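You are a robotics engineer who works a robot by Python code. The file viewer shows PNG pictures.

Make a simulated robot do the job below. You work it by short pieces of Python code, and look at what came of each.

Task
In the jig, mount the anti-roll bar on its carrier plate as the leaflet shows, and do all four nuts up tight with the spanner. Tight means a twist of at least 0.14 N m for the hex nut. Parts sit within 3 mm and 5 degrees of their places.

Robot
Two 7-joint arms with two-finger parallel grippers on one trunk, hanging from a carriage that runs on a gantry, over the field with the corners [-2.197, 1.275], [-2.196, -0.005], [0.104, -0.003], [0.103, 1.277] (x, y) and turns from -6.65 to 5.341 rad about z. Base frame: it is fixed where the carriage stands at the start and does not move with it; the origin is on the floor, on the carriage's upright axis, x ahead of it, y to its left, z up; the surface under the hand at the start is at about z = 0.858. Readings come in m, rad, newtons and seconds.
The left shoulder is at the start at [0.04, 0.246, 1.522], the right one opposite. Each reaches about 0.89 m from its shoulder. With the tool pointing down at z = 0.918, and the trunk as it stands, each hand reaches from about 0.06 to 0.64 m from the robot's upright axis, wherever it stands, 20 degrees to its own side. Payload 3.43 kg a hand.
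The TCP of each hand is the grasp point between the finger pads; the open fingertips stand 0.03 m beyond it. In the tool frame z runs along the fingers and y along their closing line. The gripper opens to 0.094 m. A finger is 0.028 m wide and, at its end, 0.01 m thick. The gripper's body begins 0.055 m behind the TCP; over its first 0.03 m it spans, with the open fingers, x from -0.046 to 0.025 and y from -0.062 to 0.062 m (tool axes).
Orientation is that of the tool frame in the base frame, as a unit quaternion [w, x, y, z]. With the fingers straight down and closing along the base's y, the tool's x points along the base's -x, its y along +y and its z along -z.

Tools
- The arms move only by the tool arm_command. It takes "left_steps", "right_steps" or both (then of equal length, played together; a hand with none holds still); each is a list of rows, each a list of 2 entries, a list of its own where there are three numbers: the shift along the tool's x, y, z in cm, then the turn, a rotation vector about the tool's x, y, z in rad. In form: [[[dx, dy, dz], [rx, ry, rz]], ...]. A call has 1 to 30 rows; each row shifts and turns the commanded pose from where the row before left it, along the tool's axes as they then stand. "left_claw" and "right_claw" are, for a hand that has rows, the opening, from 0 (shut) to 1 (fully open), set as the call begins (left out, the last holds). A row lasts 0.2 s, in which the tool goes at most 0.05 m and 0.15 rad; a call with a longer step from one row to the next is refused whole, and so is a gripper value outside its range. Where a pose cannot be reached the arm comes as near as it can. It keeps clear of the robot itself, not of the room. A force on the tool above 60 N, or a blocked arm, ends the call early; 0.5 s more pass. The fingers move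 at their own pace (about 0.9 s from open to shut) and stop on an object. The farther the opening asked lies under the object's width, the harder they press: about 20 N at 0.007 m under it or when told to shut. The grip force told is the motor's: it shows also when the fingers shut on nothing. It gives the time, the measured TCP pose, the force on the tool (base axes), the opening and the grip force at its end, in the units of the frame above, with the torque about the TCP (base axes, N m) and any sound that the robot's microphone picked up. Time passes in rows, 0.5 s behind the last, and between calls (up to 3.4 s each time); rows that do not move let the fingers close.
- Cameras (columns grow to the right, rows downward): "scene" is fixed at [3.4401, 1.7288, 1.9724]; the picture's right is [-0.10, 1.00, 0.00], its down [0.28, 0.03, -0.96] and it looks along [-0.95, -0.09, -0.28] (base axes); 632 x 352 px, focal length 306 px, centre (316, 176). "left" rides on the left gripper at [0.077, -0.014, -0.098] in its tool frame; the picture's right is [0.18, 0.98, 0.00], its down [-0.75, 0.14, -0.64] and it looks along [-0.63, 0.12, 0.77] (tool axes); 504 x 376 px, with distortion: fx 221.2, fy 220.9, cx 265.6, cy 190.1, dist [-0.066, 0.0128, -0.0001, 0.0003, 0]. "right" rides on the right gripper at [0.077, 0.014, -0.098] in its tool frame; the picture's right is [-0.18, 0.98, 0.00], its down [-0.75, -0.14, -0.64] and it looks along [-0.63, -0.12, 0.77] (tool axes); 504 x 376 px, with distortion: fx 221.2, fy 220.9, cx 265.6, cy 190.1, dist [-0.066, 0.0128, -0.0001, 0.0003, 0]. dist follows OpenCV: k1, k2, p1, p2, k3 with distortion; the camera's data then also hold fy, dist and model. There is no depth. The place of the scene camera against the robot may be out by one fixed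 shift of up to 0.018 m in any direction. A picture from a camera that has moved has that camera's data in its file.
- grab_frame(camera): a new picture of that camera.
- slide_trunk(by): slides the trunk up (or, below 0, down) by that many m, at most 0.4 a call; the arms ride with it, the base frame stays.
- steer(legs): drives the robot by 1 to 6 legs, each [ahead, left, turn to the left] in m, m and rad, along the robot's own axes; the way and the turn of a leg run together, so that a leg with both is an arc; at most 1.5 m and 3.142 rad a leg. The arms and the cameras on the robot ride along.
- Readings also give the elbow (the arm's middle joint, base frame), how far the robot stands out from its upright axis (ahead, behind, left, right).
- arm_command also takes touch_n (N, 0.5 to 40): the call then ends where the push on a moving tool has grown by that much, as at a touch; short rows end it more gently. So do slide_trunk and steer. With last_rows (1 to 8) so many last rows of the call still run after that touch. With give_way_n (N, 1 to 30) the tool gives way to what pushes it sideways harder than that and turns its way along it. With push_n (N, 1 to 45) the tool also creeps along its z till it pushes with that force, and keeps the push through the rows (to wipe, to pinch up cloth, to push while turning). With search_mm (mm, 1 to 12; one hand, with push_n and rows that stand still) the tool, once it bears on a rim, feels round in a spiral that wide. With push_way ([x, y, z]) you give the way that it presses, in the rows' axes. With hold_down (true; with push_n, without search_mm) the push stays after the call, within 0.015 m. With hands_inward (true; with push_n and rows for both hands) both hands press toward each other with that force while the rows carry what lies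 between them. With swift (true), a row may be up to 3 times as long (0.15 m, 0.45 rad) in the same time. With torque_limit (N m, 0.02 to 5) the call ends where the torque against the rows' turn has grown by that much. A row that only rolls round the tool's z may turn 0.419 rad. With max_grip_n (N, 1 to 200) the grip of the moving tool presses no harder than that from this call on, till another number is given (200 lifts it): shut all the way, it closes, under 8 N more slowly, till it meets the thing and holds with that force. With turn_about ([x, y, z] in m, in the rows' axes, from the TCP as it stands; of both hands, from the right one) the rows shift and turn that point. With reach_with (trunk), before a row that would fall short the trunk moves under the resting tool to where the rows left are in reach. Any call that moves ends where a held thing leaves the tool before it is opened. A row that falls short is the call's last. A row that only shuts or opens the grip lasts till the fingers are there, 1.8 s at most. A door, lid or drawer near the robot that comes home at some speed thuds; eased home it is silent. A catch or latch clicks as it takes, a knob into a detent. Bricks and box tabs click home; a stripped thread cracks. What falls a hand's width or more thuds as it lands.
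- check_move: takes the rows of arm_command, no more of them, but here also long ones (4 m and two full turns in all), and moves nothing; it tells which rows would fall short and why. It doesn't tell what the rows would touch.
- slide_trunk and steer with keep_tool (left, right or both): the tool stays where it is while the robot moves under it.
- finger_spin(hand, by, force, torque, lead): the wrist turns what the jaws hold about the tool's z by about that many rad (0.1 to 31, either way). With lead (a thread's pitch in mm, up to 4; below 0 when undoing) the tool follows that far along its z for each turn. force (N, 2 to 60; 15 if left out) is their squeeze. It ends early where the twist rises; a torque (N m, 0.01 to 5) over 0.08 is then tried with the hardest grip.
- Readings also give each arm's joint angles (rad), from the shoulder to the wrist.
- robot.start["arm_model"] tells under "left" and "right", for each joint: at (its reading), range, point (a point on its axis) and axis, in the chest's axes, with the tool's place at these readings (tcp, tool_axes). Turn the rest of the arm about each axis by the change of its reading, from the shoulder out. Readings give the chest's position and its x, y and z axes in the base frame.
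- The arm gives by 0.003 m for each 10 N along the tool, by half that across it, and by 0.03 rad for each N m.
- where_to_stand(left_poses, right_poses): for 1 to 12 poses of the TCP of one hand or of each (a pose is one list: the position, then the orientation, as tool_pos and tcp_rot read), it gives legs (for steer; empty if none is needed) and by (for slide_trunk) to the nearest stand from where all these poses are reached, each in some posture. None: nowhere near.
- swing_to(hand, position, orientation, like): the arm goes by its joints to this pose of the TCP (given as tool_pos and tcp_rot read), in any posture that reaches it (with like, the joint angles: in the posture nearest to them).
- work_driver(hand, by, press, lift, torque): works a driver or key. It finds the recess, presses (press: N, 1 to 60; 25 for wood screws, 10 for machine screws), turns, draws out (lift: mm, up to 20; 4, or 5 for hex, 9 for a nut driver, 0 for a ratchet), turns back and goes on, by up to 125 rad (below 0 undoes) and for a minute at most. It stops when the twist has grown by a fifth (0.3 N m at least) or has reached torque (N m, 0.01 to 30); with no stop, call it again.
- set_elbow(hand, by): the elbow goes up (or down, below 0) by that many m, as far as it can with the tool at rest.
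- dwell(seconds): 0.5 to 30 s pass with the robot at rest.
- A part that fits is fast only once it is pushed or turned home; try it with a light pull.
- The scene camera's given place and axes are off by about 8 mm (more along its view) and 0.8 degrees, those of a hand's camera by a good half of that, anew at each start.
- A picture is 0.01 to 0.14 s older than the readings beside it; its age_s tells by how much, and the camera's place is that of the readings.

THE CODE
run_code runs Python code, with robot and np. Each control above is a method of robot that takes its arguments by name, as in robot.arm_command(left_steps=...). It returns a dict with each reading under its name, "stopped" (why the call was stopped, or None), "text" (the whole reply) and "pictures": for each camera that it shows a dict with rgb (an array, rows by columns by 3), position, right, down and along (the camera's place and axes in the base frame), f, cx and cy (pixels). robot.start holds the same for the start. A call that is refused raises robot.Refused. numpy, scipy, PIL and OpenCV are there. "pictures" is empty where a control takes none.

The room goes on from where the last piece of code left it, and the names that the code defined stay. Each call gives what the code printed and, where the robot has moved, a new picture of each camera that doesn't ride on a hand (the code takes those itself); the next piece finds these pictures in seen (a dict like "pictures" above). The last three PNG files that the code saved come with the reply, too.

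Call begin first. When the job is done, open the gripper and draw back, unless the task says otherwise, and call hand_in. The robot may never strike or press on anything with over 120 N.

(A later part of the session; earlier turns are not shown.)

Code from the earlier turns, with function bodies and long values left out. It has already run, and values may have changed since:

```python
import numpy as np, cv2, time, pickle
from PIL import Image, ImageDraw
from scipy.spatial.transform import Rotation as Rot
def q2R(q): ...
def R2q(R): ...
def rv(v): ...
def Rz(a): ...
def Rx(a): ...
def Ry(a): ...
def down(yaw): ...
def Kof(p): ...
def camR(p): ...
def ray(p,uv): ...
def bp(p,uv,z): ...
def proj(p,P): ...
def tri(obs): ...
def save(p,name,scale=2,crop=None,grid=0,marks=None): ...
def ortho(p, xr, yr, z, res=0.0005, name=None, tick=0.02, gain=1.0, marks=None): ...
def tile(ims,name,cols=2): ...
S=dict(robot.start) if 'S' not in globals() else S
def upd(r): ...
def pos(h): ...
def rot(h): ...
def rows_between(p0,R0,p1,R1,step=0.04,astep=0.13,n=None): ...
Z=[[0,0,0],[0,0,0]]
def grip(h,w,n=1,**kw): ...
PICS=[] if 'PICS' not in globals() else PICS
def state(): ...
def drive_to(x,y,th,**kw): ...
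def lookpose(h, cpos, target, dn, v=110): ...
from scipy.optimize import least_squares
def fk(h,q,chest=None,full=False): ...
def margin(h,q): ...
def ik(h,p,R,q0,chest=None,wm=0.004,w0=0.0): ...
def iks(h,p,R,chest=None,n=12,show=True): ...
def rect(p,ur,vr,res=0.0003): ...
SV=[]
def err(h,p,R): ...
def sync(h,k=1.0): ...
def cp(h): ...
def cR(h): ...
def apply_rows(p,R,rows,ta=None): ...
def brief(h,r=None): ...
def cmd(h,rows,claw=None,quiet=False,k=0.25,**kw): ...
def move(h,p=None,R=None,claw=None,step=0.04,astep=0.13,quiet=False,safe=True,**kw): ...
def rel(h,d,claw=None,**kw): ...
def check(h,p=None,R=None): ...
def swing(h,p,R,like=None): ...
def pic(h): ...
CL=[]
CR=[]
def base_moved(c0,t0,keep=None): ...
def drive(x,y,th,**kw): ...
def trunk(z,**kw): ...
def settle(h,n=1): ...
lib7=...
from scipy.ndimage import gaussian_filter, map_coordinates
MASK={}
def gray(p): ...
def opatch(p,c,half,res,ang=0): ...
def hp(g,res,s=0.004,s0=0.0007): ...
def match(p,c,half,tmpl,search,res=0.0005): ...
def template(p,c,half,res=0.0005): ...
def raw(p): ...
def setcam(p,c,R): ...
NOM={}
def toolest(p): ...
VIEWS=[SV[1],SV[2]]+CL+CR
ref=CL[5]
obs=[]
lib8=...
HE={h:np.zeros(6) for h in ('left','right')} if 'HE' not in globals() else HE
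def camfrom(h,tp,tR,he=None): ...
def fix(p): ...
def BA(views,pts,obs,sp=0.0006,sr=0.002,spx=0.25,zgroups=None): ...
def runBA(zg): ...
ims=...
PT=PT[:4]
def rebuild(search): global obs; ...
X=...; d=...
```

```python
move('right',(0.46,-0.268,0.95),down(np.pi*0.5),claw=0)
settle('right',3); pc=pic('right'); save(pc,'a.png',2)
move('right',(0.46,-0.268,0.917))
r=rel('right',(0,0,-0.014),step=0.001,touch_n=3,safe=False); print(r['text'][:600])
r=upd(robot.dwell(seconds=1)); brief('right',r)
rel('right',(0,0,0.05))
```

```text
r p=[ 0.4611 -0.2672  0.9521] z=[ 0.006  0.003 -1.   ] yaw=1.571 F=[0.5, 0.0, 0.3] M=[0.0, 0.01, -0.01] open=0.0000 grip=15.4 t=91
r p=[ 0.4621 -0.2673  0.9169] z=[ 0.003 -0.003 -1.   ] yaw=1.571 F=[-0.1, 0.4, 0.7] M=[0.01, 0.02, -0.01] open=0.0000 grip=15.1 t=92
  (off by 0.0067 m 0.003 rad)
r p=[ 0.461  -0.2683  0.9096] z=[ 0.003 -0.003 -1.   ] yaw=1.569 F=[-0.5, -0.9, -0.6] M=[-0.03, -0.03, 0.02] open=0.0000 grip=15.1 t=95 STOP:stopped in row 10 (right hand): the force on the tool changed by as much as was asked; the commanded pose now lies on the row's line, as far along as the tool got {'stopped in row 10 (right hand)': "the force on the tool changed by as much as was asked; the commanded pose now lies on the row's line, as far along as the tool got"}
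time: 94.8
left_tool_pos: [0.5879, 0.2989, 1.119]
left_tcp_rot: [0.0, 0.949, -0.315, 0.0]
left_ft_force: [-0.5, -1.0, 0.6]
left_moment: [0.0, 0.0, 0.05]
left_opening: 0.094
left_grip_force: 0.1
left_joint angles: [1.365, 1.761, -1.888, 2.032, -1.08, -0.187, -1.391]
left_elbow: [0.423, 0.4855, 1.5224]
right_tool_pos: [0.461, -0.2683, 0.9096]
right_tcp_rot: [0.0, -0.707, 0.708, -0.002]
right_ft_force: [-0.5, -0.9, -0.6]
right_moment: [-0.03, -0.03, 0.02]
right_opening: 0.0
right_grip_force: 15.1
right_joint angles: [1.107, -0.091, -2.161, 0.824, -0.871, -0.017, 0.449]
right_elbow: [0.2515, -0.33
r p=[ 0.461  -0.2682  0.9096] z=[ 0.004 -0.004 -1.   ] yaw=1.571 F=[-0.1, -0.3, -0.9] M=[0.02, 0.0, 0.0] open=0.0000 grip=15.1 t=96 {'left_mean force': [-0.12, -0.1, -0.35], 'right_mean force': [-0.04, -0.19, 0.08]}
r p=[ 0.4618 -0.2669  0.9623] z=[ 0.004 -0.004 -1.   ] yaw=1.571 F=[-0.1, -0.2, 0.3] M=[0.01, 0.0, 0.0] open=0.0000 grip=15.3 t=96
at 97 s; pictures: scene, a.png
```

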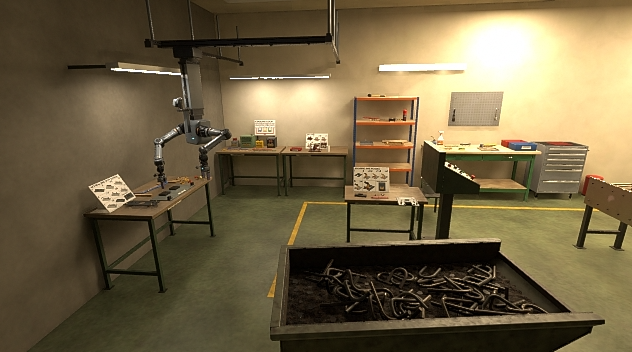

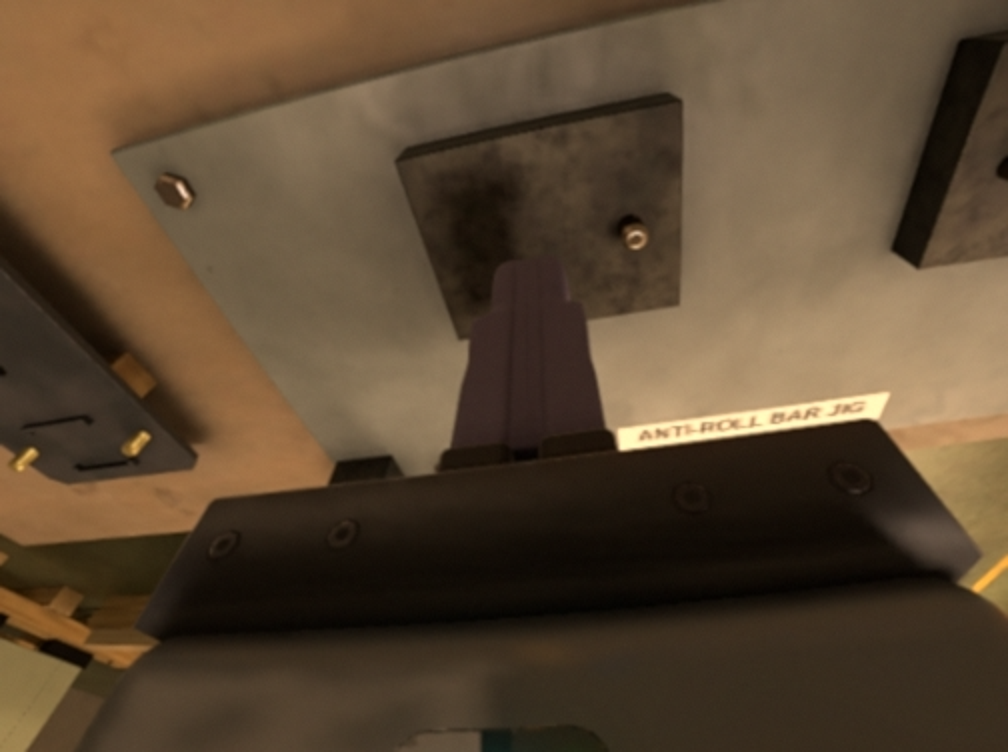

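```python
def feel(h,s=0.6):
    r=upd(robot.dwell(seconds=s)); return np.array(r[h+'_mean force'])
move('right',(0.46,-0.268,0.913))
for i in range(8):
    cmd('right',[[[0,0,0.1],[0,0,0]]],quiet=True,k=0); F=feel('right'); print(cp('right'),pos('right'),F)
    if F[2]>6: break
rel('right',(0,0,0.06))
print(S['text'])
```

```text
r p=[ 0.4601 -0.2693  0.9141] z=[ 0.003 -0.003 -1.   ] yaw=1.571 F=[-0.3, -0.2, 0.2] M=[0.02, -0.03, 0.02] open=0.0000 grip=15.5 t=97
[ 0.46   -0.2683  0.9123] [ 0.4612 -0.2698  0.9125] [-0.09  0.1   0.22]
[ 0.46   -0.2683  0.9113] [ 0.4596 -0.2708  0.9117] [0.07 0.17 0.  ]
[ 0.46   -0.2683  0.9103] [ 0.4588 -0.2682  0.9094] [-0.17  0.12 -0.59]
[ 0.46   -0.2683  0.9093] [ 0.459  -0.2686  0.9092] [-0.38  0.16  2.53]
[ 0.46   -0.2683  0.9083] [ 0.4591 -0.2686  0.9091] [-1.51  0.01  6.09]
r p=[ 0.4576 -0.2691  0.9688] z=[ 0.004 -0.004 -1.   ] yaw=1.571 F=[0.7, 0.5, -0.2] M=[0.0, -0.02, 0.01] open=0.0000 grip=15.3 t=103
time: 103.4
left_tool_pos: [0.5878, 0.299, 1.119]
left_tcp_rot: [0.0, 0.949, -0.315, 0.0]
left_ft_force: [-0.2, -0.3, 0.4]
left_moment: [0.0, 0.02, 0.02]
left_opening: 0.094
left_grip_force: 0.1
left_joint angles: [1.363, 1.761, -1.89, 2.03, -1.077, -0.187, -1.393]
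left_elbow: [0.423, 0.4855, 1.5224]
right_tool_pos: [0.4576, -0.2691, 0.9688]
right_tcp_rot: [0.0, -0.707, 0.707, -0.003]
right_ft_force: [0.7, 0.5, -0.2]
right_moment: [0.0, -0.02, 0.01]
right_opening: 0.0
right_grip_force: 15.3
right_joint angles: [1.234, 0.014, -2.086, 1.096, -0.963, -0.086, 0.545]
right_elbow: [0.2503, -0.3753, 1.4024]
right joints allow a turn about the tool's z of: [4.887, -3.84]
trunk travel left (down, up): [-0.679, 0.102]
robot x, y, heading: [0.0856, 0.0069, -0.606]
stands out: [0.523, 0.094, 0.649, 0.316]
chest position: [0.0871, 0.0093, 1.5264]
chest axes: [[0.8225, -0.5688, -0.0001], [0.5688, 0.8225, 0.0], [0.0001, 0.0, 1.0]]
at 103 s; pictures: scene
```

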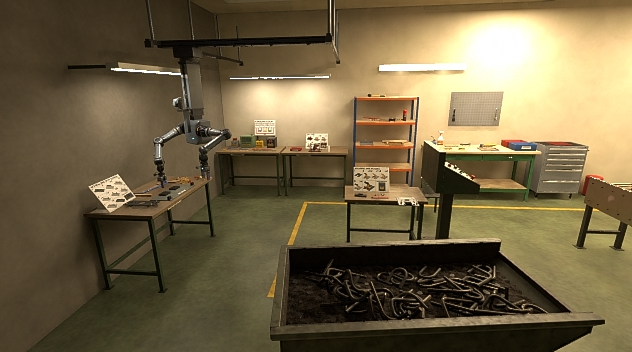

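```python
move('right',(0.228,-0.332,1.1),down(np.pi/2+0.9),claw=1)
drive(0.1,0.0,-1.57); state()
PV=[]
for (x,y,z,yaw,tilt) in [(0.76,-0.36,1.05,0.5,0.15),(0.76,-0.25,0.98,0.5,0.15),(0.74,-0.33,1.04,1.0,0.15),(0.76,-0.36,1.0,1.5,0.15)]:
    try:
        move('left',(x,y,z),down(yaw*np.pi)@Ry(tilt),quiet=True); settle('left'); brief('left'); PV.append(fix(pic('left')))
    except RuntimeError as e: print(str(e)[:200])
tile([ortho(p_,(0.66,0.88),(-0.52,-0.14),0.875,0.0006,tick=0.02,gain=1.8) for p_ in PV],'a.png',4)
tile([save(p_,None,1) for p_ in PV],'b.png',2)
```

```text
r p=[ 0.2271 -0.3314  1.0998] z=[-0.003  0.003 -1.   ] yaw=2.467 F=[1.1, -1.0, -0.1] M=[0.02, -0.01, 0.05] open=0.0939 grip=0.1 t=105
base [0.1011, 0.0032, -1.575]
l p=[ 0.6234 -0.2459  1.1205] z=[ 0.001  0.001 -1.   ] yaw=1.531 F=[0.0, -0.2, 0.3] M=[-0.01, 0.01, 0.02] open=0.0940 grip=0.0 t=109
   joints [1.361, 1.763, -1.885, 2.033, -1.084, -0.187, -1.391] elbow [0.686, -0.0027, 1.5255]
r p=[-0.1011 -0.305   1.1011] z=[ 0.003  0.003 -1.   ] yaw=1.501 F=[-0.3, -0.4, 0.0] M=[-0.01, -0.02, -0.02] open=0.0939 grip=0.0 t=109
   joints [1.574, 0.723, -2.197, 2.213, -1.044, -0.353, -0.113] elbow [-0.3518, -0.3065, 1.5094]
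   base [0.1011, 0.0032, -1.575] chest [0.1014, 0.0024, 1.5256] out [0.411, 0.094, 0.649, 0.531]
l p=[ 0.7644 -0.3578  1.0517] z=[-0.    -0.147 -0.989] yaw=1.568 F=[-0.1, 0.2, -0.2] M=[-0.01, 0.0, 0.0] open=0.0940 grip=0.1 t=112
l p=[ 0.7589 -0.2493  0.9805] z=[-0.    -0.147 -0.989] yaw=1.568 F=[0.4, -0.4, 0.0] M=[-0.02, 0.0, 0.0] open=0.0940 grip=0.0 t=113
l p=[ 0.7395 -0.3292  1.0379] z=[ 0.148 -0.002 -0.989] yaw=-3.140 F=[0.9, -0.1, 0.7] M=[-0.01, -0.02, -0.01] open=0.0940 grip=0.1 t=116
l p=[ 0.757  -0.3604  0.9993] z=[-0.001  0.145 -0.989] yaw=-1.572 F=[-0.1, -0.2, 0.9] M=[-0.01, 0.0, 0.01] open=0.0940 grip=0.0 t=120
at 120 s; pictures: scene, a.png, b.png
```

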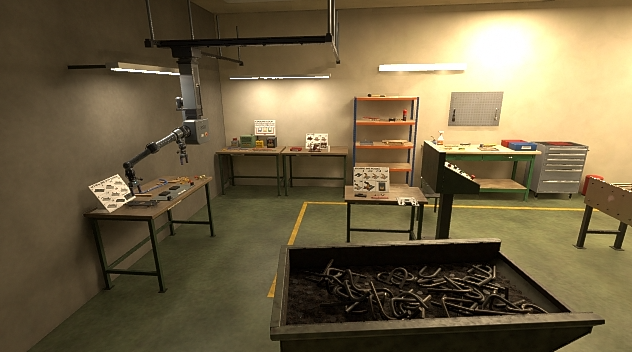

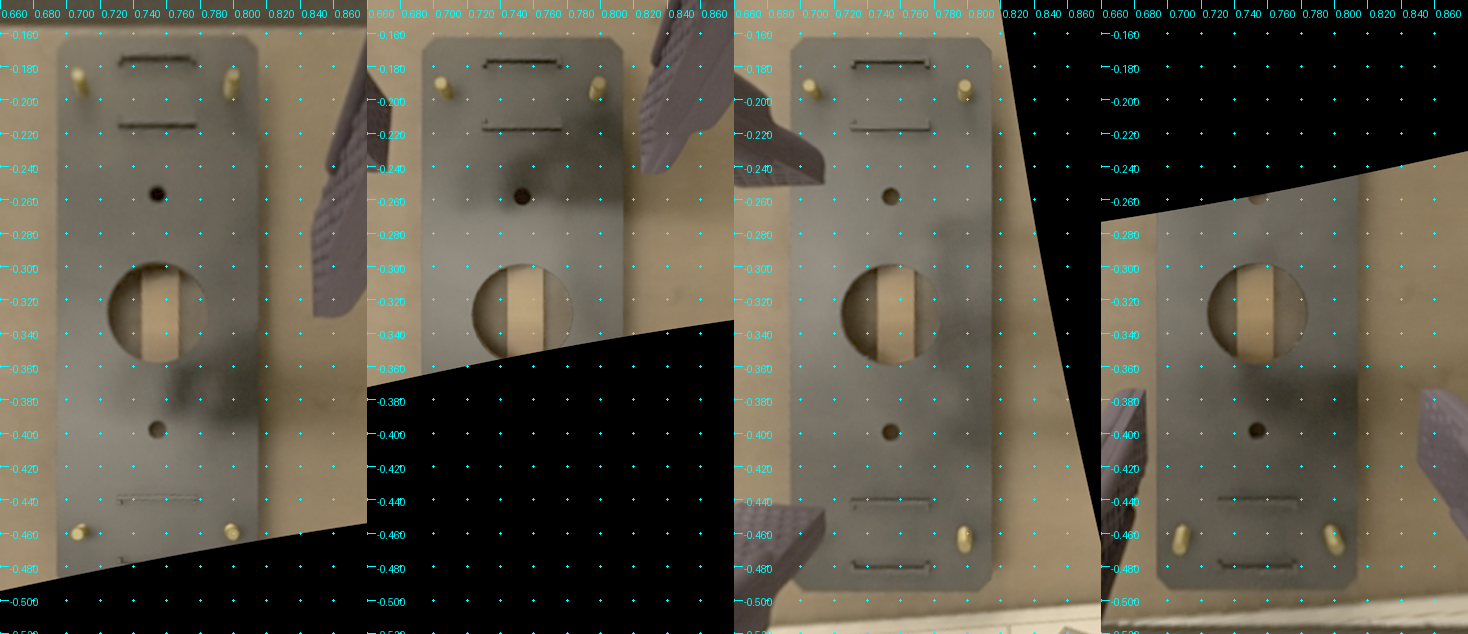

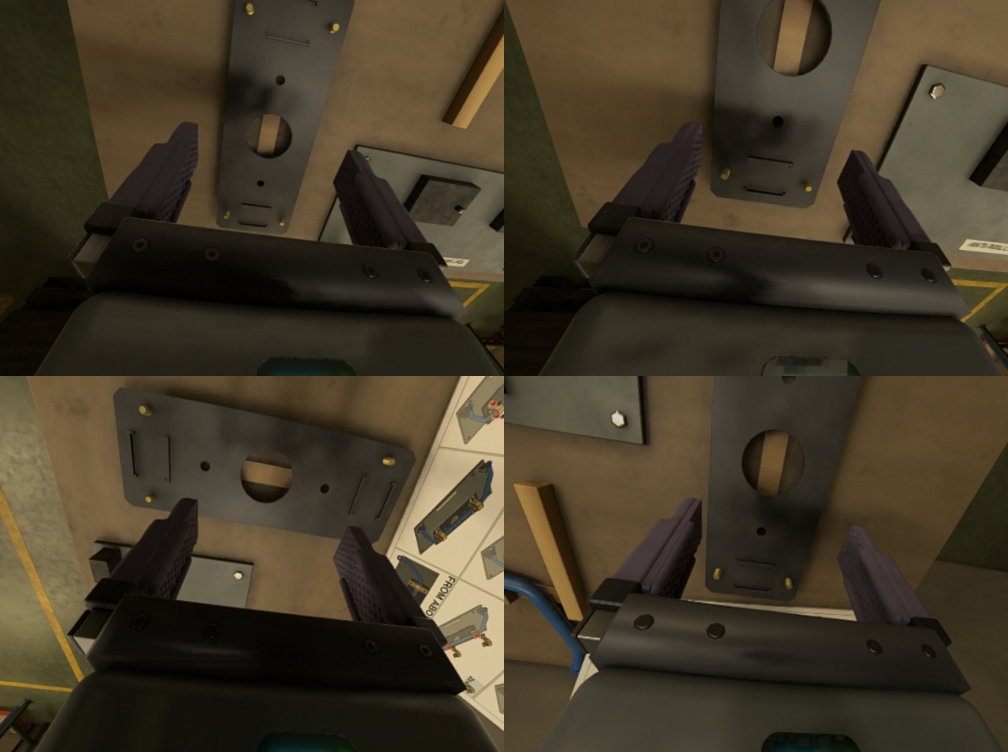

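```python
lib9=r'''
def edges(p,P,Nrm,rng=3.0,sign=0,chan=None,usemask=True,thr=0.015):
    # for model points P with outward directions Nrm: subpixel edge along the projected normal
    uv=proj(p,P); uv2=proj(p,P+0.0005*Nrm[0]); uv3=proj(p,P+0.0005*Nrm[1])
    t=uv3-uv; t/=np.linalg.norm(t,axis=1,keepdims=True)+1e-12
    n=np.c_[t[:,1],-t[:,0]]; n*=np.sign(((uv2-uv)*n).sum(1,keepdims=True))
    g=gray(p) if chan is None else chan(p)
    s=np.arange(-rng-1,rng+1.01,0.25); out=[]
    m=p.get('mask',MASK[p['cam']])
    for i in range(len(P)):
        if not(4<uv[i,0]<499 and 4<uv[i,1]<371): continue
        if usemask and not m[int(uv[i,1]),int(uv[i,0])]: continue
        pr=0
        for o in (-0.7,0,0.7):
            q=uv[i]+o*t[i]+s[:,None]*n[i]
            pr=pr+map_coordinates(g,[q[:,1],q[:,0]],order=1,mode='nearest')/3
        d=np.gradient(gaussian_filter(pr,2.5),0.25); d=np.abs(d) if sign==0 else d*sign
        j=4+np.argmax(d[4:-4])
        if j in (4,len(s)-5) or d[j]<thr: continue
        off=s[j]+0.25*0.5*(d[j-1]-d[j+1])/(d[j-1]-2*d[j]+d[j+1]-1e-12)
        out.append((i,uv[i]+off*n[i],n[i],d[j]))
    return out
def circ(c,r,n=24,R=np.eye(3)):
    a=np.arange(n)*2*np.pi/n; N=np.c_[np.cos(a),np.sin(a),0*a]@R.T; T=np.c_[-np.sin(a),np.cos(a),0*a]@R.T
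    return np.array(c)+r*N,N,T
def seg(a,b,nrm,n=10):
    a=np.array(a,float); b=np.array(b,float); s=(np.arange(n)+0.5)/n
    return a+s[:,None]*(b-a),np.tile(np.array(nrm,float),(n,1)),np.tile((b-a)/np.linalg.norm(b-a),(n,1))
def cat(L): return tuple(np.concatenate([l[i] for l in L]) for i in range(3))
def xf(M,c,R): return M[0]@R.T+c,M[1]@R.T,M[2]@R.T
def lin(p):
    if 'l' not in p:
        g=p['rgb'].astype(np.float32).mean(2); p['l']=g/np.median(g)
    return p['l']
def fit(model,x0,views,rngs=(4,2.5,1.5),sign=0,chan=lin,prior=None,usemask=True,show=True,thr=0.015):
    x=np.array(x0,float); x00=x.copy()
    for rg in rngs:
        E=[]
        for p in views:
            P,N,T=model(x,p); E.append(edges(p,P,(N,T),rg,sign,chan,usemask,thr))
        def f(x):
            r=[]
            for p,e in zip(views,E):
                if not e: continue
                uv=proj(p,model(x,p)[0][[k[0] for k in e]])
                r.append(((uv-np.array([k[1] for k in e]))*np.array([k[2] for k in e])).sum(1))
            if prior is not None: r.append(0.3*(x-x00)/np.array(prior))
            return np.concatenate(r)
        s=least_squares(f,x,loss='cauchy',f_scale=0.5,x_scale=0.001); x=s.x
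    if show: print('fit',np.round(x,4),'n',[len(e) for e in E],'med %.2f'%np.median(np.abs(s.fun)))
    return x
def overlay(p,P,scale=4,margin=15,gam=1.0,col=(0,255,0)):
    uv=proj(p,P); ok=(uv[:,0]>0)&(uv[:,0]<504)&(uv[:,1]>0)&(uv[:,1]<376); uv=uv[ok]
    if len(uv)==0: return Image.new('RGB',(50,50))
    x0,y0=np.maximum(uv.min(0)-margin,0).astype(int); x1,y1=(uv.max(0)+margin).astype(int)
    a=p['rgb'][y0:y1,x0:x1]
    if gam!=1: a=(255*(a/255.)**(1/gam)).astype(np.uint8)
    im=Image.fromarray(a); im=im.resize((im.width*scale,im.height*scale),Image.BICUBIC); d=ImageDraw.Draw(im)
    for u,v in uv:
        X=(u-x0+0.5)*scale; Y=(v-y0+0.5)*scale; d.ellipse([X-1,Y-1,X+1,Y+1],fill=col)
    return im
'''
exec(lib9)
def plate_local(L=0.165,W=0.06,rh=0.03,rp=0.005,dp=0.07):
    return cat([circ((0,0,0),rh,40),circ((dp,0,0),rp,12),circ((-dp,0,0),rp,12),
      seg((-L+0.012,W,0),(L-0.012,W,0),(0,1,0),40),seg((-L+0.012,-W,0),(L-0.012,-W,0),(0,-1,0),40),
      seg((L,-W+0.012,0),(L,W-0.012,0),(1,0,0),14),seg((-L,-W+0.012,0),(-L,W-0.012,0),(-1,0,0),14)])
mp=lambda x,p: xf(plate_local(*x[4:9]),x[:3],Rz(x[3]))
xp=fit(mp,[0.754,-0.328,0.875,np.pi/2,0.165,0.06,0.03,0.005,0.07],PV[1:]+[fix(SV[0])])
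for p_ in PV: fit(lambda x,p: xf(plate_local(*xp[4:9]),x[:3],Rz(x[3])),xp[:4],[p_])
ims=[ortho(p_,(x0-0.02,x0+0.02),(-0.288,-0.248),0.880,0.00016,tick=0.01,gain=1.8) for p_,x0 in [(CL[9],0.423),(CL[3],0.423),(CL[6],0.283),(CL[3],0.283),(CL[8],0.283),(CL[7],0.283),(CL[1],0.423),(CL[7],0.423),(CL[5],0.423),(CL[0],0.423),(CL[0],0.283),(CL[4],0.283)]]
tile(ims,'a.png',6)
```

```text
fit [ 0.7535 -0.3282  0.8754  1.5719  0.1657  0.0605  0.0302  0.0053  0.0704] n [100, 158, 112, 135] med 0.30
fit [ 0.754  -0.327   0.8746  1.5698] n [131] med 0.13
fit [ 0.7528 -0.3282  0.8755  1.5695] n [101] med 0.16
fit [ 0.7538 -0.3284  0.8758  1.5703] n [158] med 0.20
fit [ 0.7535 -0.3277  0.8755  1.5707] n [115] med 0.17
at 120 s; pictures: a.png
```

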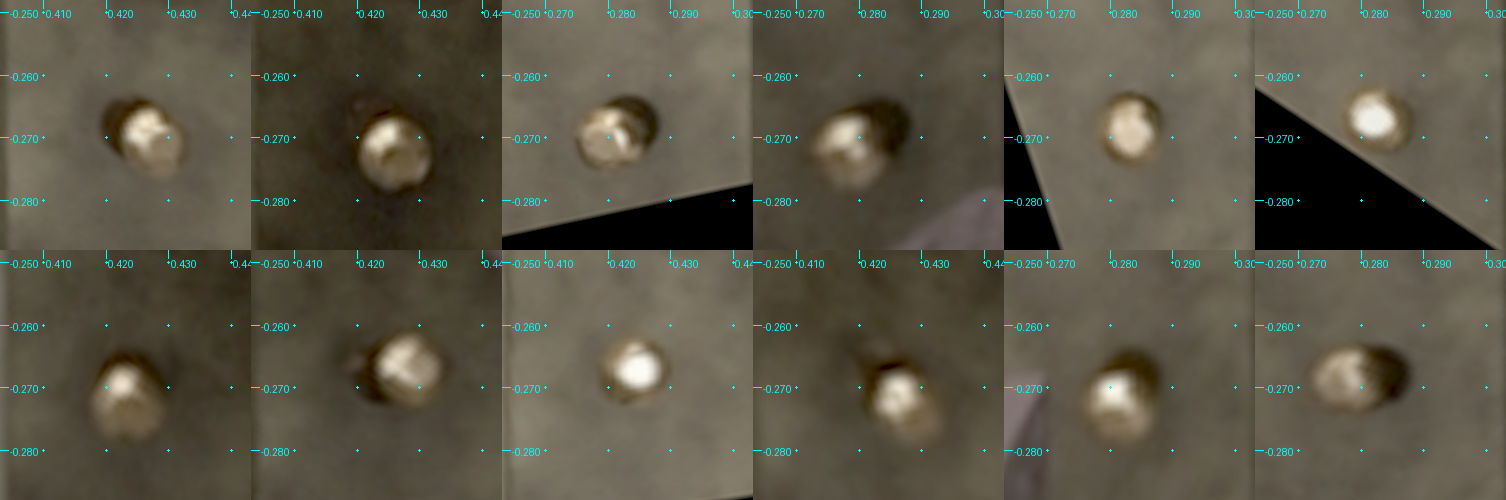

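```python
def pads_local(a=0.05,b=0.15,w=0.04):
    L=[]
    for s in (-1,1):
        L+=[seg((s*a,w,0),(s*b,w,0),(0,1,0),12),seg((s*a,-w,0),(s*b,-w,0),(0,-1,0),12),seg((s*a,-w,0),(s*a,w,0),(-s,0,0),10),seg((s*b,-w,0),(s*b,w,0),(s,0,0),10)]
    return cat(L)
def mj(x,p):
    P,N,T=xf(pads_local(*x[4:7]),x[:3],Rz(x[3]))
    vis=((P-p['position'])*N).sum(1)>0
    P=P.copy(); P[~vis]=p['position']-np.array(p['along'])
    return P,N,T
xj=fit(mj,[0.3533,-0.268,0.8803,0,0.05,0.15,0.04],CL+CR,rngs=(2.5,1.5))
th=np.radians(22)
for cz in (1.52,1.38):
  ch=[0.1014,0.0024,cz,-1.575]
  for yaw in (-np.pi/2,np.pi/2):
    Rg=Ry(-th)@down(yaw); print('cz',cz,'yaw',yaw,'pick'); iks('left',(0.795,-0.328,0.893),Rg,ch,n=5)
    for d in (-np.pi/2,np.pi/2):
        print(' place',d); iks('left',np.array([0.353,-0.268,0.9])+Rz(d)@[0.041,0,0],Rz(d)@Rg,ch,n=5)
```

```text
fit [ 0.3536 -0.2679  0.8793 -0.0004  0.0497  0.1502  0.0401] n [26, 28, 39, 10, 35, 52, 11, 33, 18, 15, 0, 21, 36, 24, 19, 25, 29, 38, 11, 35, 37, 12] med 0.09
cz 1.52 yaw -1.5707963267948966 pick
[ 0.42  1.02 -1.09  0.81 -0.67 -0.36  1.19] margin 0.77 elbow [ 0.6206 -0.1361  1.342 ]
[ 0.27  0.25  0.87  0.87  0.46 -0.88 -1.3 ] margin 0.66 elbow [ 0.4551 -0.1453  1.2154]
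 place -1.5707963267948966
[ 0.06  0.89 -1.09  1.79 -0.08 -0.86 -0.23] margin 0.72 elbow [ 0.5936 -0.0672  1.2868]
[ 2.97  2.36  2.36  1.79 -0.08 -0.87 -0.47] margin 0.00 elbow [ 0.5706 -0.017   1.2641]
 place 1.5707963267948966
[-0.31  0.08 -0.16  1.65  0.57 -1.73  1.17] margin 0.27 elbow [0.3687 0.0358 1.1886]
cz 1.52 yaw 1.5707963267948966 pick
[ 0.55  1.03 -1.35  0.82 -0.65 -0.28 -1.81] margin 0.78 elbow [ 0.6222 -0.1495  1.3527]
[ 0.53  0.2   1.31  0.81  0.66 -0.6   1.23] margin 0.60 elbow [ 0.4444 -0.2113  1.2433]
 place -1.5707963267948966
[-0.49  0.26 -0.18  1.79 -0.05 -0.89  1.93] margin 0.66 elbow [0.4313 0.0876 1.2153]
 place 1.5707963267948966
[ 0.83  0.73 -1.82  1.57 -1.08 -0.26  0.81] margin 0.39 elbow [ 0.5509 -0.2356  1.3314]
[-0.34  0.03 -0.05  1.68  0.21 -1.72 -1.73] margin 0.28 elbow [0.3556 0.0447 1.1902]
cz 1.38 yaw -1.5707963267948966 pick
[ 0.52  1.39 -1.11  1.34 -0.92 -0.41  1.46] margin 0.54 elbow [ 0.6754 -0.096   1.3096]
[ 0.62  0.11  1.2   1.28  1.12 -0.82 -2.38] margin 0.35 elbow [ 0.4122 -0.243   1.1158]
 place -1.5707963267948966
[ 0.22  1.11 -1.02  2.22 -0.67 -1.03  0.35] margin 0.29 elbow [ 0.6394 -0.0933  1.214 ]
 place 1.5707963267948966
no ik
cz 1.38 yaw 1.5707963267948966 pick
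[ 0.6   1.39 -1.22  1.34 -0.91 -0.39 -1.66] margin 0.55 elbow [ 0.6756 -0.099   1.3133]
[ 1.05  0.12  1.76  1.34  0.91 -0.39  0.31] margin 0.52 elbow [ 0.416  -0.3248  1.2091]
 place -1.5707963267948966
[-0.58  0.13  0.04  2.23 -0.34 -1.25  1.99] margin 0.28 elbow [0.3945 0.1187 1.082 ]
 place 1.5707963267948966
[ 1.27  0.87 -2.05  2.05 -1.17 -0.14  1.14] margin 0.30 elbow [ 0.5877 -0.2644  1.296 ]
at 120 s; pictures: none, as the robot has not moved
```

```python
JC=np.array([0.3536,-0.2679,0.8798])
def touchz(h,zmax=0.02,thr=2.0,dz=0.001):
    F0=feel(h); z=[]
    for i in range(int(zmax/dz)):
        rows=rows_between(cp(h),cR(h),cp(h)+[0,0,-dz],cR(h))+[Z,Z]
        r=cmd(h,rows,quiet=True,k=0); F=np.array(r.get(h+'_mean force',S[h+'_ft_force']))-F0
        z.append((cp(h)[2],pos(h)[2],F[2]))
        if F[2]>thr: break
    print(np.array(z[-4:])); return z
move('left',(0.65,-0.39,0.95),down(-np.pi/2),claw=0); settle('left',3)
pc=fix(pic('left')); save(pc,'a.png',2,marks=proj(pc,np.array([[0.65,-0.39,0.85]])))
move('left',(0.65,-0.39,0.889)); settle('left'); sync('left',0.4)
z=touchz('left',0.014,4)
rel('left',(0,0,0.08))
```

```text
l p=[ 0.6536 -0.3908  0.9511] z=[ 0.004 -0.001 -1.   ] yaw=-1.571 F=[-0.2, -0.5, -0.6] M=[0.01, 0.0, 0.0] open=0.0000 grip=15.5 t=121
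l p=[ 0.6491 -0.3899  0.8887] z=[ 0.001 -0.001 -1.   ] yaw=-1.574 F=[0.8, 0.9, -0.3] M=[-0.01, -0.03, 0.02] open=0.0000 grip=15.9 t=123
[[ 0.8809  0.8807  0.01  ]
 [ 0.8799  0.8808 -0.07  ]
 [ 0.8789  0.8806  2.43  ]
 [ 0.8779  0.8806  5.63  ]]
l p=[ 0.6469 -0.3902  0.9561] z=[ 0.003 -0.003 -1.   ] yaw=-1.574 F=[0.1, 0.3, -1.1] M=[0.0, 0.01, 0.02] open=0.0000 grip=15.8 t=132
at 132 s; pictures: scene, a.png
```

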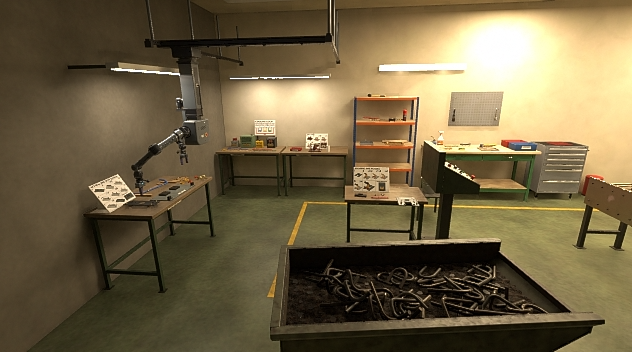

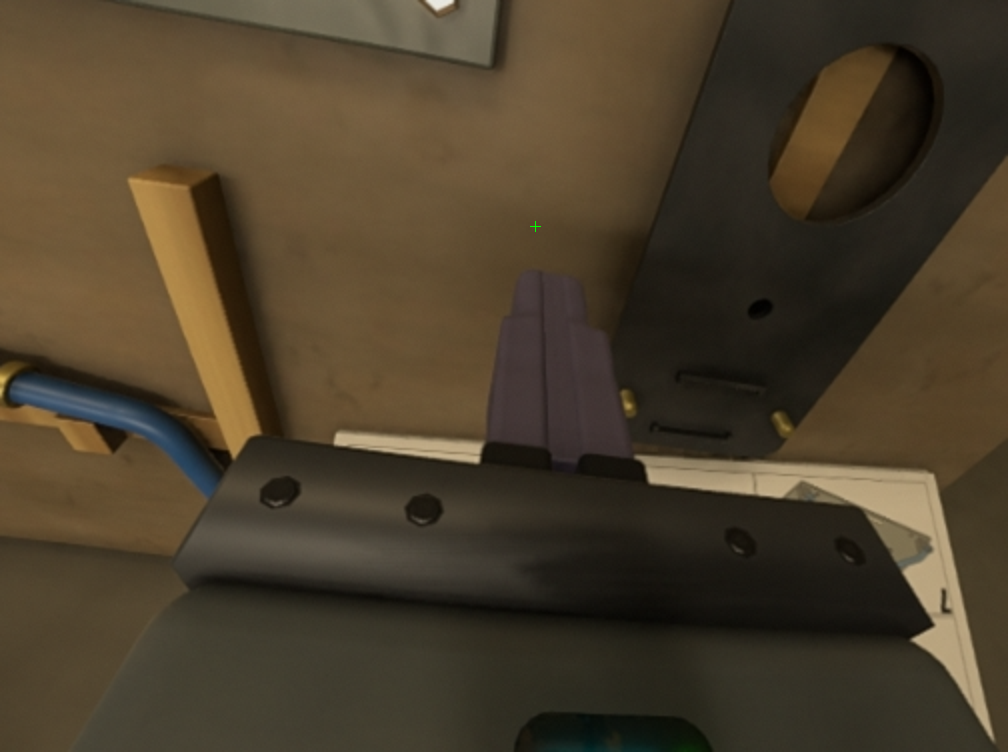

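```python
lib10=r'''
def move(h,p=None,R=None,claw=None,step=0.04,astep=0.13,quiet=False,safe=True,tail=2,**kw):
    p=cp(h) if p is None else np.array(p,float); R=cR(h) if R is None else R
    rows=rows_between(cp(h),cR(h),p,R,step,astep)
    if safe and (np.linalg.norm(p-cp(h))>0.03 or np.linalg.norm(R-cR(h))>0.2):
        t=robot.check_move(**{h+'_steps':rows if len(rows)<=30 else rows_between(cp(h),cR(h),p,R,n=30)})['text']
        if 'every row is in reach' not in t: raise RuntimeError(t)
    rows=rows+[Z]*tail
    while rows:
        kk=dict(kw)
        if len(rows)>30: kk['k']=0
        r=cmd(h,rows[:30],claw,quiet or len(rows)>30,**kk); rows=rows[30:]
        if r.get('stopped'): break
    return r
def trim(h,p=None,R=None,n=1):
    # bring the measured pose onto the target in free air
    p=cp(h) if p is None else np.array(p,float); R=cR(h) if R is None else R
    for i in range(n):
        sync(h,0.5); move(h,p,R,quiet=True,safe=False)
    print('trim',err(h,p,R))
'''
exec(lib10)
th=np.radians(20); Rg=Ry(-th)@down(-np.pi/2); Pg=np.array([0.7908,-0.3281,0.8915]); zt=Rg[:,2]
move('left',(0.74,-0.328,0.99),Rg,claw=0.046/0.094)
move('left',Pg-0.035*zt,Rg,step=0.02); trim('left')
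pa=fix(pic('left'))
x=fit(lambda x,p: xf(plate_local(*xp[4:9]),x[:3],Rz(x[3])),xp[:4],[pa])
save(pa,'a.png',3,crop=(60,0,460,260))
```

```text
l p=[ 0.7384 -0.3295  0.9894] z=[ 0.334  0.003 -0.942] yaw=-1.571 F=[-0.5, 0.3, 0.1] M=[0.02, -0.01, 0.02] open=0.0451 grip=0.0 t=134 {'left_mean force': [0.45, 0.43, 0.05], 'right_mean force': [-0.1, -0.06, -0.37]}
l p=[ 0.7782 -0.3287  0.9239] z=[ 0.344  0.001 -0.939] yaw=-1.573 F=[0.6, 0.1, 0.6] M=[0.01, -0.02, 0.02] open=0.0451 grip=0.2 t=135 {'left_mean force': [0.47, -0.45, -0.68], 'right_mean force': [0.21, -0.33, -0.13]}
trim (array([-0.7, -0.5, -0.3]), array([ 1. , -1.7,  0.5]))
fit [ 0.7541 -0.3282  0.8759  1.5709] n [78] med 0.17
at 136 s; pictures: scene, a.png
```

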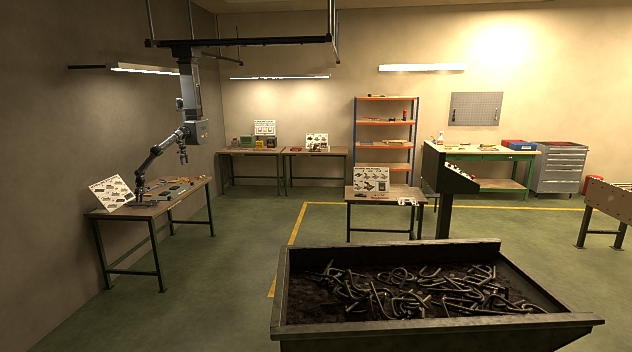

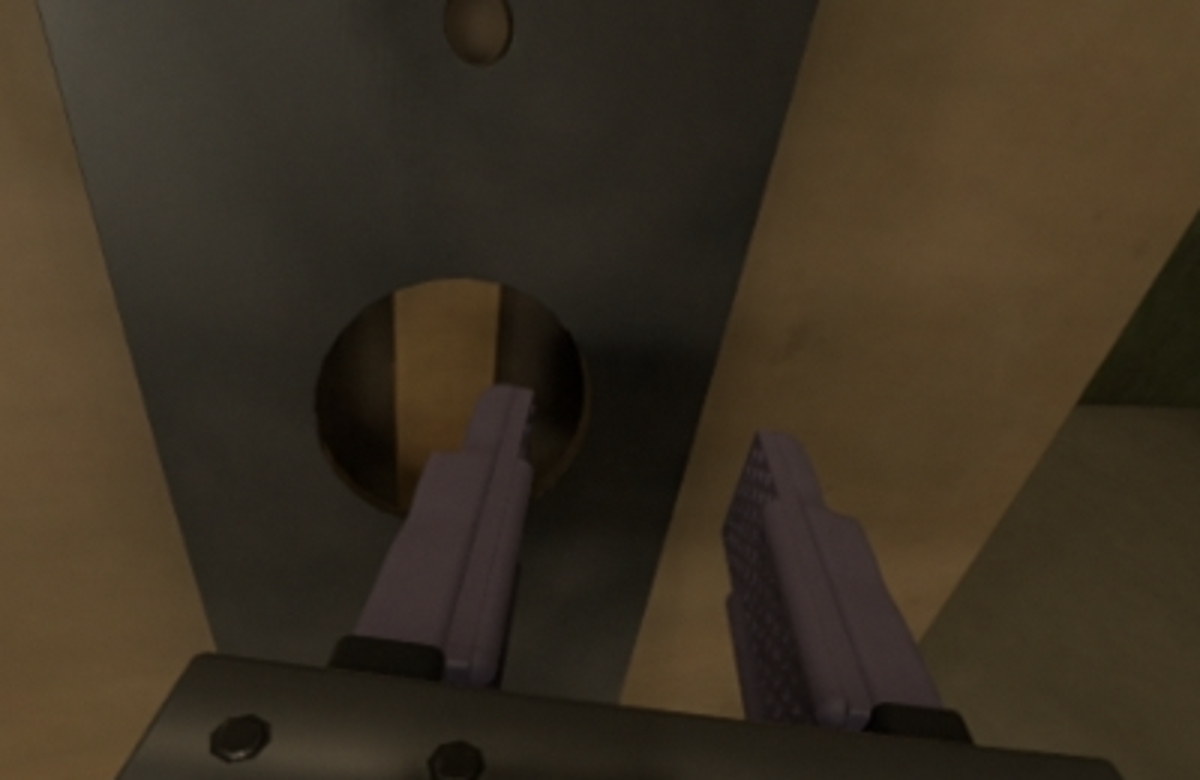

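```python
move('left',Pg,Rg,step=0.005,touch_n=5,safe=False)
F0=feel('left'); print(F0)
grip('left',0,3); print(feel('left')); 
pb=fix(pic('left'))
def platefit(p,x0):
    m=lambda x,p: xf(plate_local(*xp[4:9]),x[:3],rv(x[3:6])@Rz(x0[3]))
    x=fit(m,np.r_[x0[:3],0,0,0] if len(x0)==4 else x0[4:],[p],rngs=(6,3,1.5),prior=[0.003,0.003,0.003,0.03,0.03,0.03]); return x
x=platefit(pb,xp[:4])
for i in range(4):
    rel('left',(0,0,0.003),k=0)
pb2=fix(pic('left'))
tile([save(pb,None,2,crop=(60,0,460,260)),save(pb2,None,2,crop=(60,0,460,260))],'a.png')
```

```text
l p=[ 0.791  -0.3276  0.8925] z=[ 0.344  0.001 -0.939] yaw=-1.573 F=[0.8, 0.8, -0.2] M=[-0.01, -0.05, 0.01] open=0.0451 grip=0.0 t=138 {'left_mean force': [0.54, -0.56, -0.21], 'right_mean force': [-0.15, 0.2, -0.14]}
[-0.17  0.32  0.06]
l p=[ 0.7904 -0.3275  0.8924] z=[ 0.344  0.002 -0.939] yaw=-1.568 F=[0.3, 0.4, 0.0] M=[-0.05, -0.07, 0.06] open=0.0327 grip=19.9 t=139 {'left_mean force': [-0.16, -0.35, -0.06], 'right_mean force': [0.09, -0.15, 0.33]}
[-0.04  0.03 -0.15]
fit [ 0.7537 -0.3287  0.8763  0.0008 -0.0014 -0.0007] n [59] med 0.09
l p=[ 0.7899 -0.3271  0.8925] z=[ 0.343  0.    -0.94 ] yaw=-1.569 F=[2.0, -0.6, -8.6] M=[-0.09, -0.08, 0.13] open=0.0327 grip=20.2 t=141 {'left_mean force': [1.16, -1.46, -8.81], 'right_mean force': [-0.16, 0.1, 0.01]}
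l p=[ 0.7903 -0.3258  0.8941] z=[ 0.343  0.    -0.939] yaw=-1.571 F=[-0.6, 0.9, -11.0] M=[0.08, -0.2, 0.0] open=0.0328 grip=20.2 t=141 {'left_mean force': [-1.09, 0.01, -10.7], 'right_mean force': [0.3, -0.18, -0.03]}
l p=[ 0.7905 -0.3264  0.897 ] z=[ 0.343 -0.    -0.94 ] yaw=-1.572 F=[-0.6, 0.1, -11.0] M=[0.09, -0.21, -0.01] open=0.0334 grip=20.3 t=142 {'left_mean force': [-1.14, 0.27, -11.75], 'right_mean force': [0.03, -0.34, 0.17]}
l p=[ 0.7918 -0.3264  0.8998] z=[ 0.343  0.    -0.94 ] yaw=-1.569 F=[-1.0, 0.2, -12.8] M=[-0.05, -0.24, 0.0] open=0.0331 grip=20.2 t=143 {'left_mean force': [-0.73, 0.33, -11.57], 'right_mean force': [-0.05, 0.13, 0.5]}
at 143 s; pictures: scene, a.png
```

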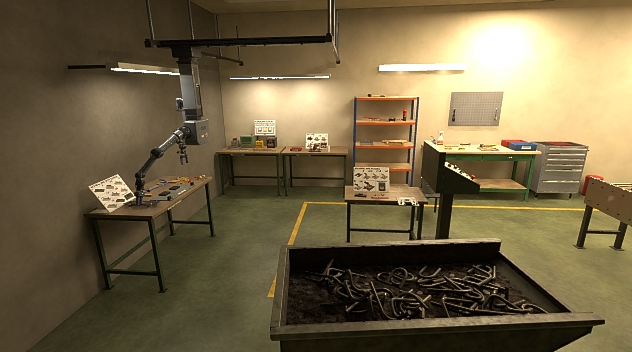

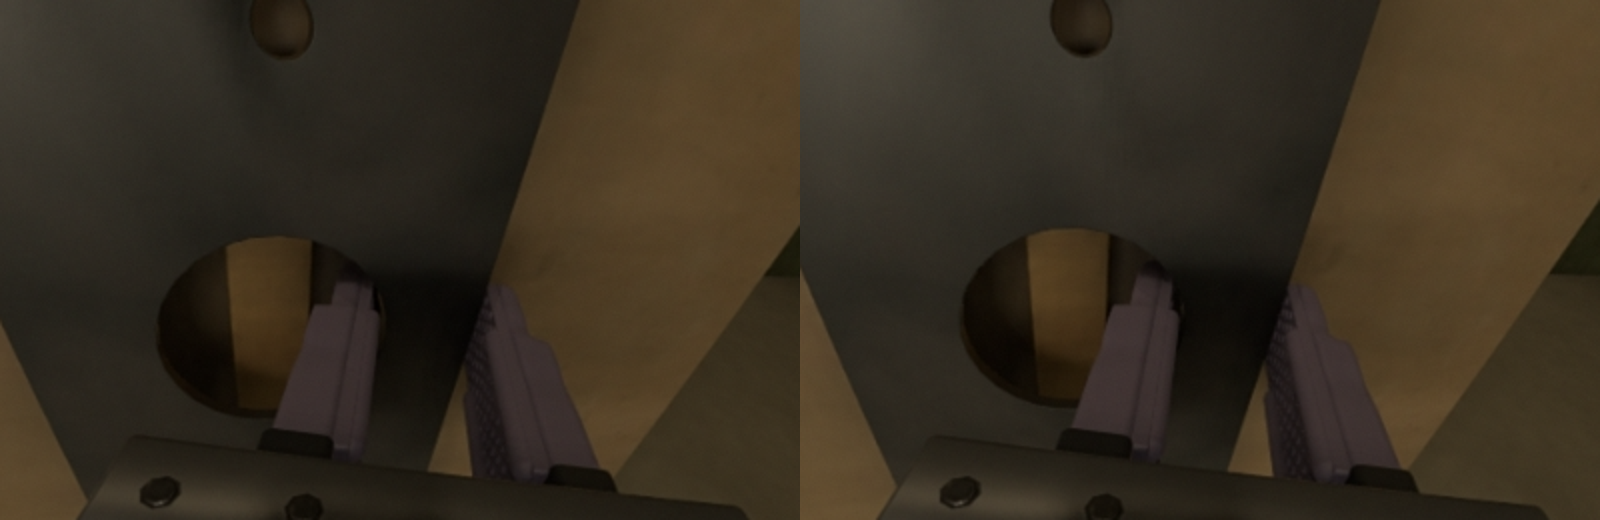

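```python
def platefit(p,c,R,prior=(0.005,0.005,0.005,0.1,0.1,0.1),rngs=(6,3,1.5)):
    m=lambda x,p: xf(plate_local(*xp[4:9]),x[:3],rv(x[3:6])@R)
    x=fit(m,np.r_[c,0,0,0],[p],rngs=rngs,prior=prior); return x[:3],rv(x[3:6])@R,m(x,p)[0]
c,Rp,P=platefit(pb2,np.array([0.7545,-0.3275,0.880]),Ry(-0.06)@Rz(np.pi/2))
print(c,Rot.from_matrix(Rp@Rz(-np.pi/2)).as_rotvec())
overlay(pb2,P,3,gam=1.6).save('a.png')
print(feel('left',2),S['left_moment'])
pb3=fix(pic('left')); c,Rp,P=platefit(pb3,c,Rp); print(c,Rot.from_matrix(Rp@Rz(-np.pi/2)).as_rotvec())
```

```text
fit [ 0.7546 -0.3268  0.8803  0.0041 -0.0108 -0.0019] n [62] med 0.13
[ 0.7546 -0.3268  0.8803] [ 0.004  -0.0708 -0.0021]
[ -1.     0.38 -11.04] [-0.01, -0.2, -0.02]
fit [ 0.7546 -0.3268  0.8804 -0.0007 -0.0025 -0.0005] n [63] med 0.13
[ 0.7546 -0.3268  0.8804] [ 0.0033 -0.0733 -0.0025]
at 145 s; pictures: scene, a.png
```

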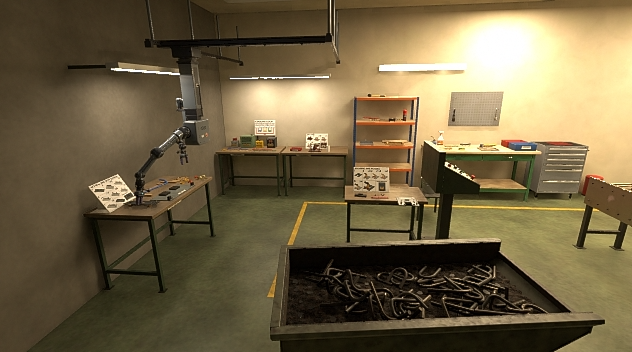

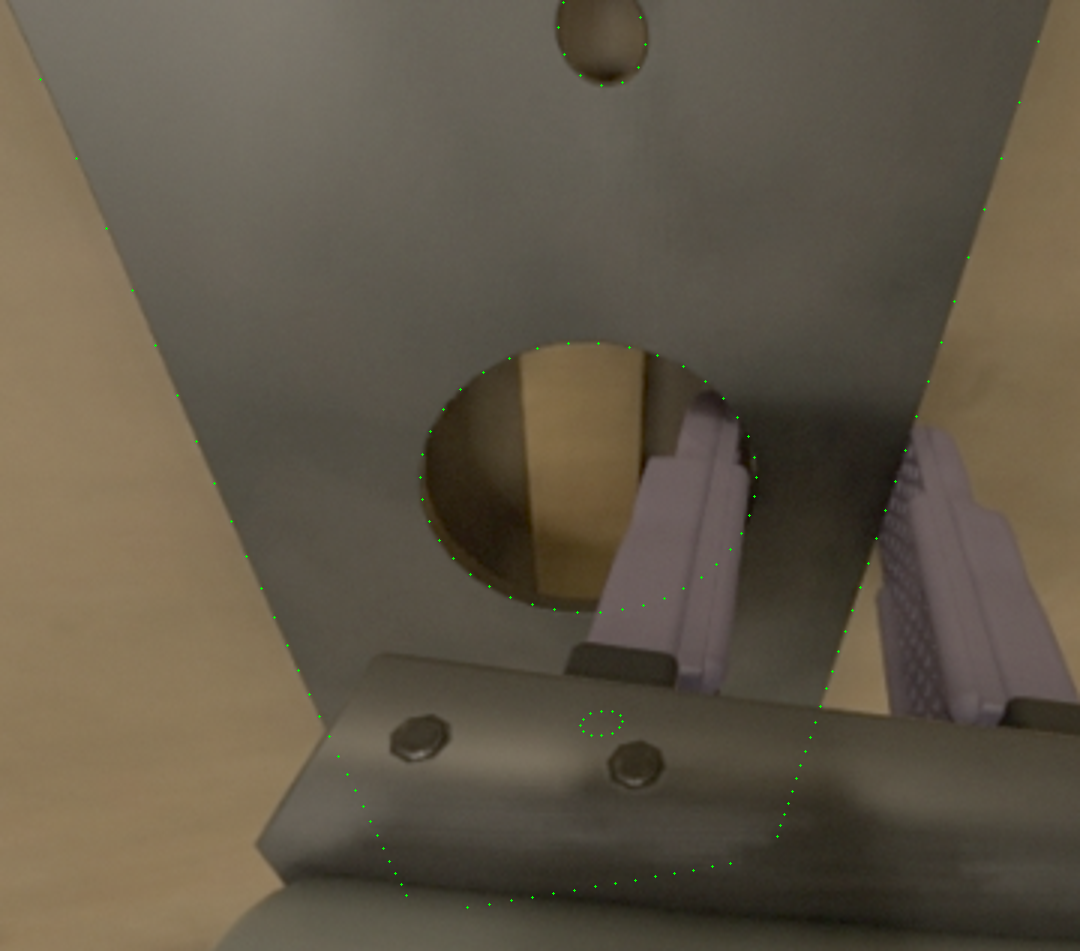

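```python
for i in range(4):
    rel('left',(0,0,-0.003),k=0,quiet=True); print(pos('left'),S['left_mean force'],S['left_moment'])
grip('left',0.042,3); sync('left',0.7)
move('left',Pg-0.003*zt,Rg)
grip('left',0,3)
for i in range(9):
    r=cmd('left',[[[0,0,0.13],[0,0,0]],Z,Z,Z],quiet=True,k=0) if i<4 else upd(robot.arm_command(left_steps=[[[0,0,0.13],[0,0,0]],Z,Z,Z]))
    F=np.array(r['left_mean force']); print(i,round((pos('left')-Pg)@zt*1000,1),round(-F@zt,1),F,S['left_opening'])
    if -F@zt>35 or (pos('left')-Pg)@zt>0.0015: break
grip('left',0.044,3); sync('left')
```

```text
[ 0.7904 -0.3271  0.8982] [-0.9, 1.35, -7.37] [-0.04, 0.06, -0.08]
[ 0.7903 -0.3263  0.8947] [-0.57, 0.92, -8.85] [-0.01, -0.02, -0.12]
[ 0.7919 -0.3267  0.8926] [-2.88, 2.5, -1.14] [0.0, -0.06, -0.1]
[ 0.7913 -0.3288  0.8936] [-5.49, 3.21, 6.59] [0.06, -0.08, -0.05]
l p=[ 0.7917 -0.3288  0.8938] z=[ 0.343  0.    -0.94 ] yaw=-1.569 F=[0.0, 0.8, -1.0] M=[0.02, -0.01, -0.04] open=0.0420 grip=0.0 t=150 {'left_mean force': [-0.42, 0.05, -0.24], 'right_mean force': [0.27, -0.1, -0.01]}
l p=[ 0.7885 -0.3264  0.8934] z=[ 0.343  0.    -0.939] yaw=-1.571 F=[-0.8, 0.0, 0.3] M=[0.01, 0.0, -0.01] open=0.0420 grip=0.1 t=150 {'left_mean force': [-0.27, 0.05, -0.1], 'right_mean force': [-0.25, -0.41, -0.08]}
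l p=[ 0.792  -0.3273  0.8929] z=[ 0.348  0.001 -0.938] yaw=-1.562 F=[2.4, 0.3, 1.4] M=[-0.05, -0.2, 0.04] open=0.0330 grip=19.5 t=152 {'left_mean force': [1.73, -0.12, 1.03], 'right_mean force': [-0.05, 0.03, 0.05]}
0 -0.9 3.2 [ 1.75 -0.3   4.06] 0.0327
1 -0.9 10.4 [-1.32  0.57 10.62] 0.0327
2 -0.3 12.1 [-1.97  0.41 12.11] 0.0328
3 -0.1 13.1 [-2.25  0.71 13.09] 0.0328
4 -0.5 16.7 [-4.39  1.48 16.15] 0.0326
5 1.0 17.4 [-3.71  2.05 17.15] 0.0326
6 1.9 18.4 [-4.2   2.45 18.06] 0.0326
l p=[ 0.7924 -0.3278  0.8894] z=[ 0.347 -0.004 -0.938] yaw=-1.570 F=[-0.4, -0.3, -1.2] M=[-0.01, 0.0, 0.02] open=0.0436 grip=0.1 t=160 {'left_mean force': [1.31, -0.12, -0.23], 'right_mean force': [0.05, 0.19, -0.18]}
at 160 s; pictures: scene
```

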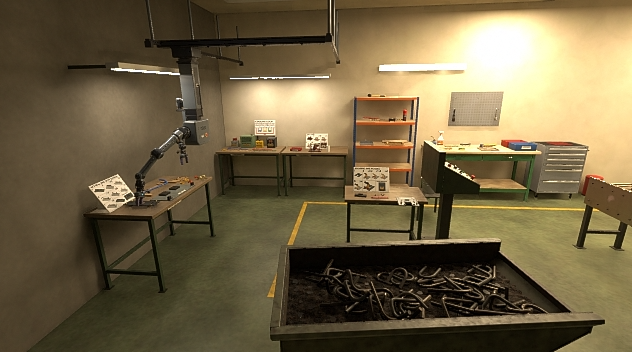

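```python
move('left',Pg-0.05*zt,Rg,step=0.015)
move('left',(0.74,-0.33,1.0),down(-np.pi/2),claw=1)
PW=[]
for (x,y,z,yaw,tilt) in [(0.75,-0.42,0.97,1.5,0.0),(0.75,-0.40,0.97,1.0,0.0),(0.75,-0.33,1.05,1.0,0.15),(0.75,-0.22,0.97,1.0,0.0),(0.75,-0.23,0.97,0.5,0.0)]:
    move('left',(x,y,z),down(yaw*np.pi)@Ry(tilt),quiet=True); PW.append(fix(pic('left')))
x=fit(lambda x,p: xf(plate_local(*xp[4:9]),x[:3],Rz(x[3])),xp[:4],PW); xpl=x
ims=[]
for p_,s in [(PW[0],(-1,-1)),(PW[0],(-1,1)),(PW[1],(-1,1)),(PW[3],(1,1)),(PW[4],(1,-1)),(PW[4],(1,1))]:
    c=xpl[:3]+Rz(xpl[3])@[0.134*s[0],0.045*s[1],0]
    P=np.r_[circ(c,0.004,12)[0],circ(c+[0,0,0.018],0.004,12)[0]]
    ims.append(overlay(p_,P,8,margin=12,gam=1.5))
tile(ims,'a.png',3)
```

```text
l p=[ 0.7752 -0.3251  0.9354] z=[ 0.337  0.002 -0.941] yaw=-1.576 F=[0.1, -0.6, -0.4] M=[-0.03, 0.04, 0.01] open=0.0436 grip=0.0 t=161 {'left_mean force': [-0.64, 0.16, 0.62], 'right_mean force': [-0.22, -0.07, -0.03]}
l p=[ 0.7422 -0.3299  0.9969] z=[-0.006  0.006 -1.   ] yaw=-1.571 F=[-0.1, -0.8, 0.0] M=[0.0, 0.03, 0.04] open=0.0942 grip=0.0 t=163 {'left_mean force': [-0.25, 0.41, 0.16], 'right_mean force': [-0.1, 0.15, -0.37]}
fit [ 0.7551 -0.328   0.8763  1.5719] n [70, 121, 154, 131, 67] med 0.38
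at 174 s; pictures: scene, a.png
```

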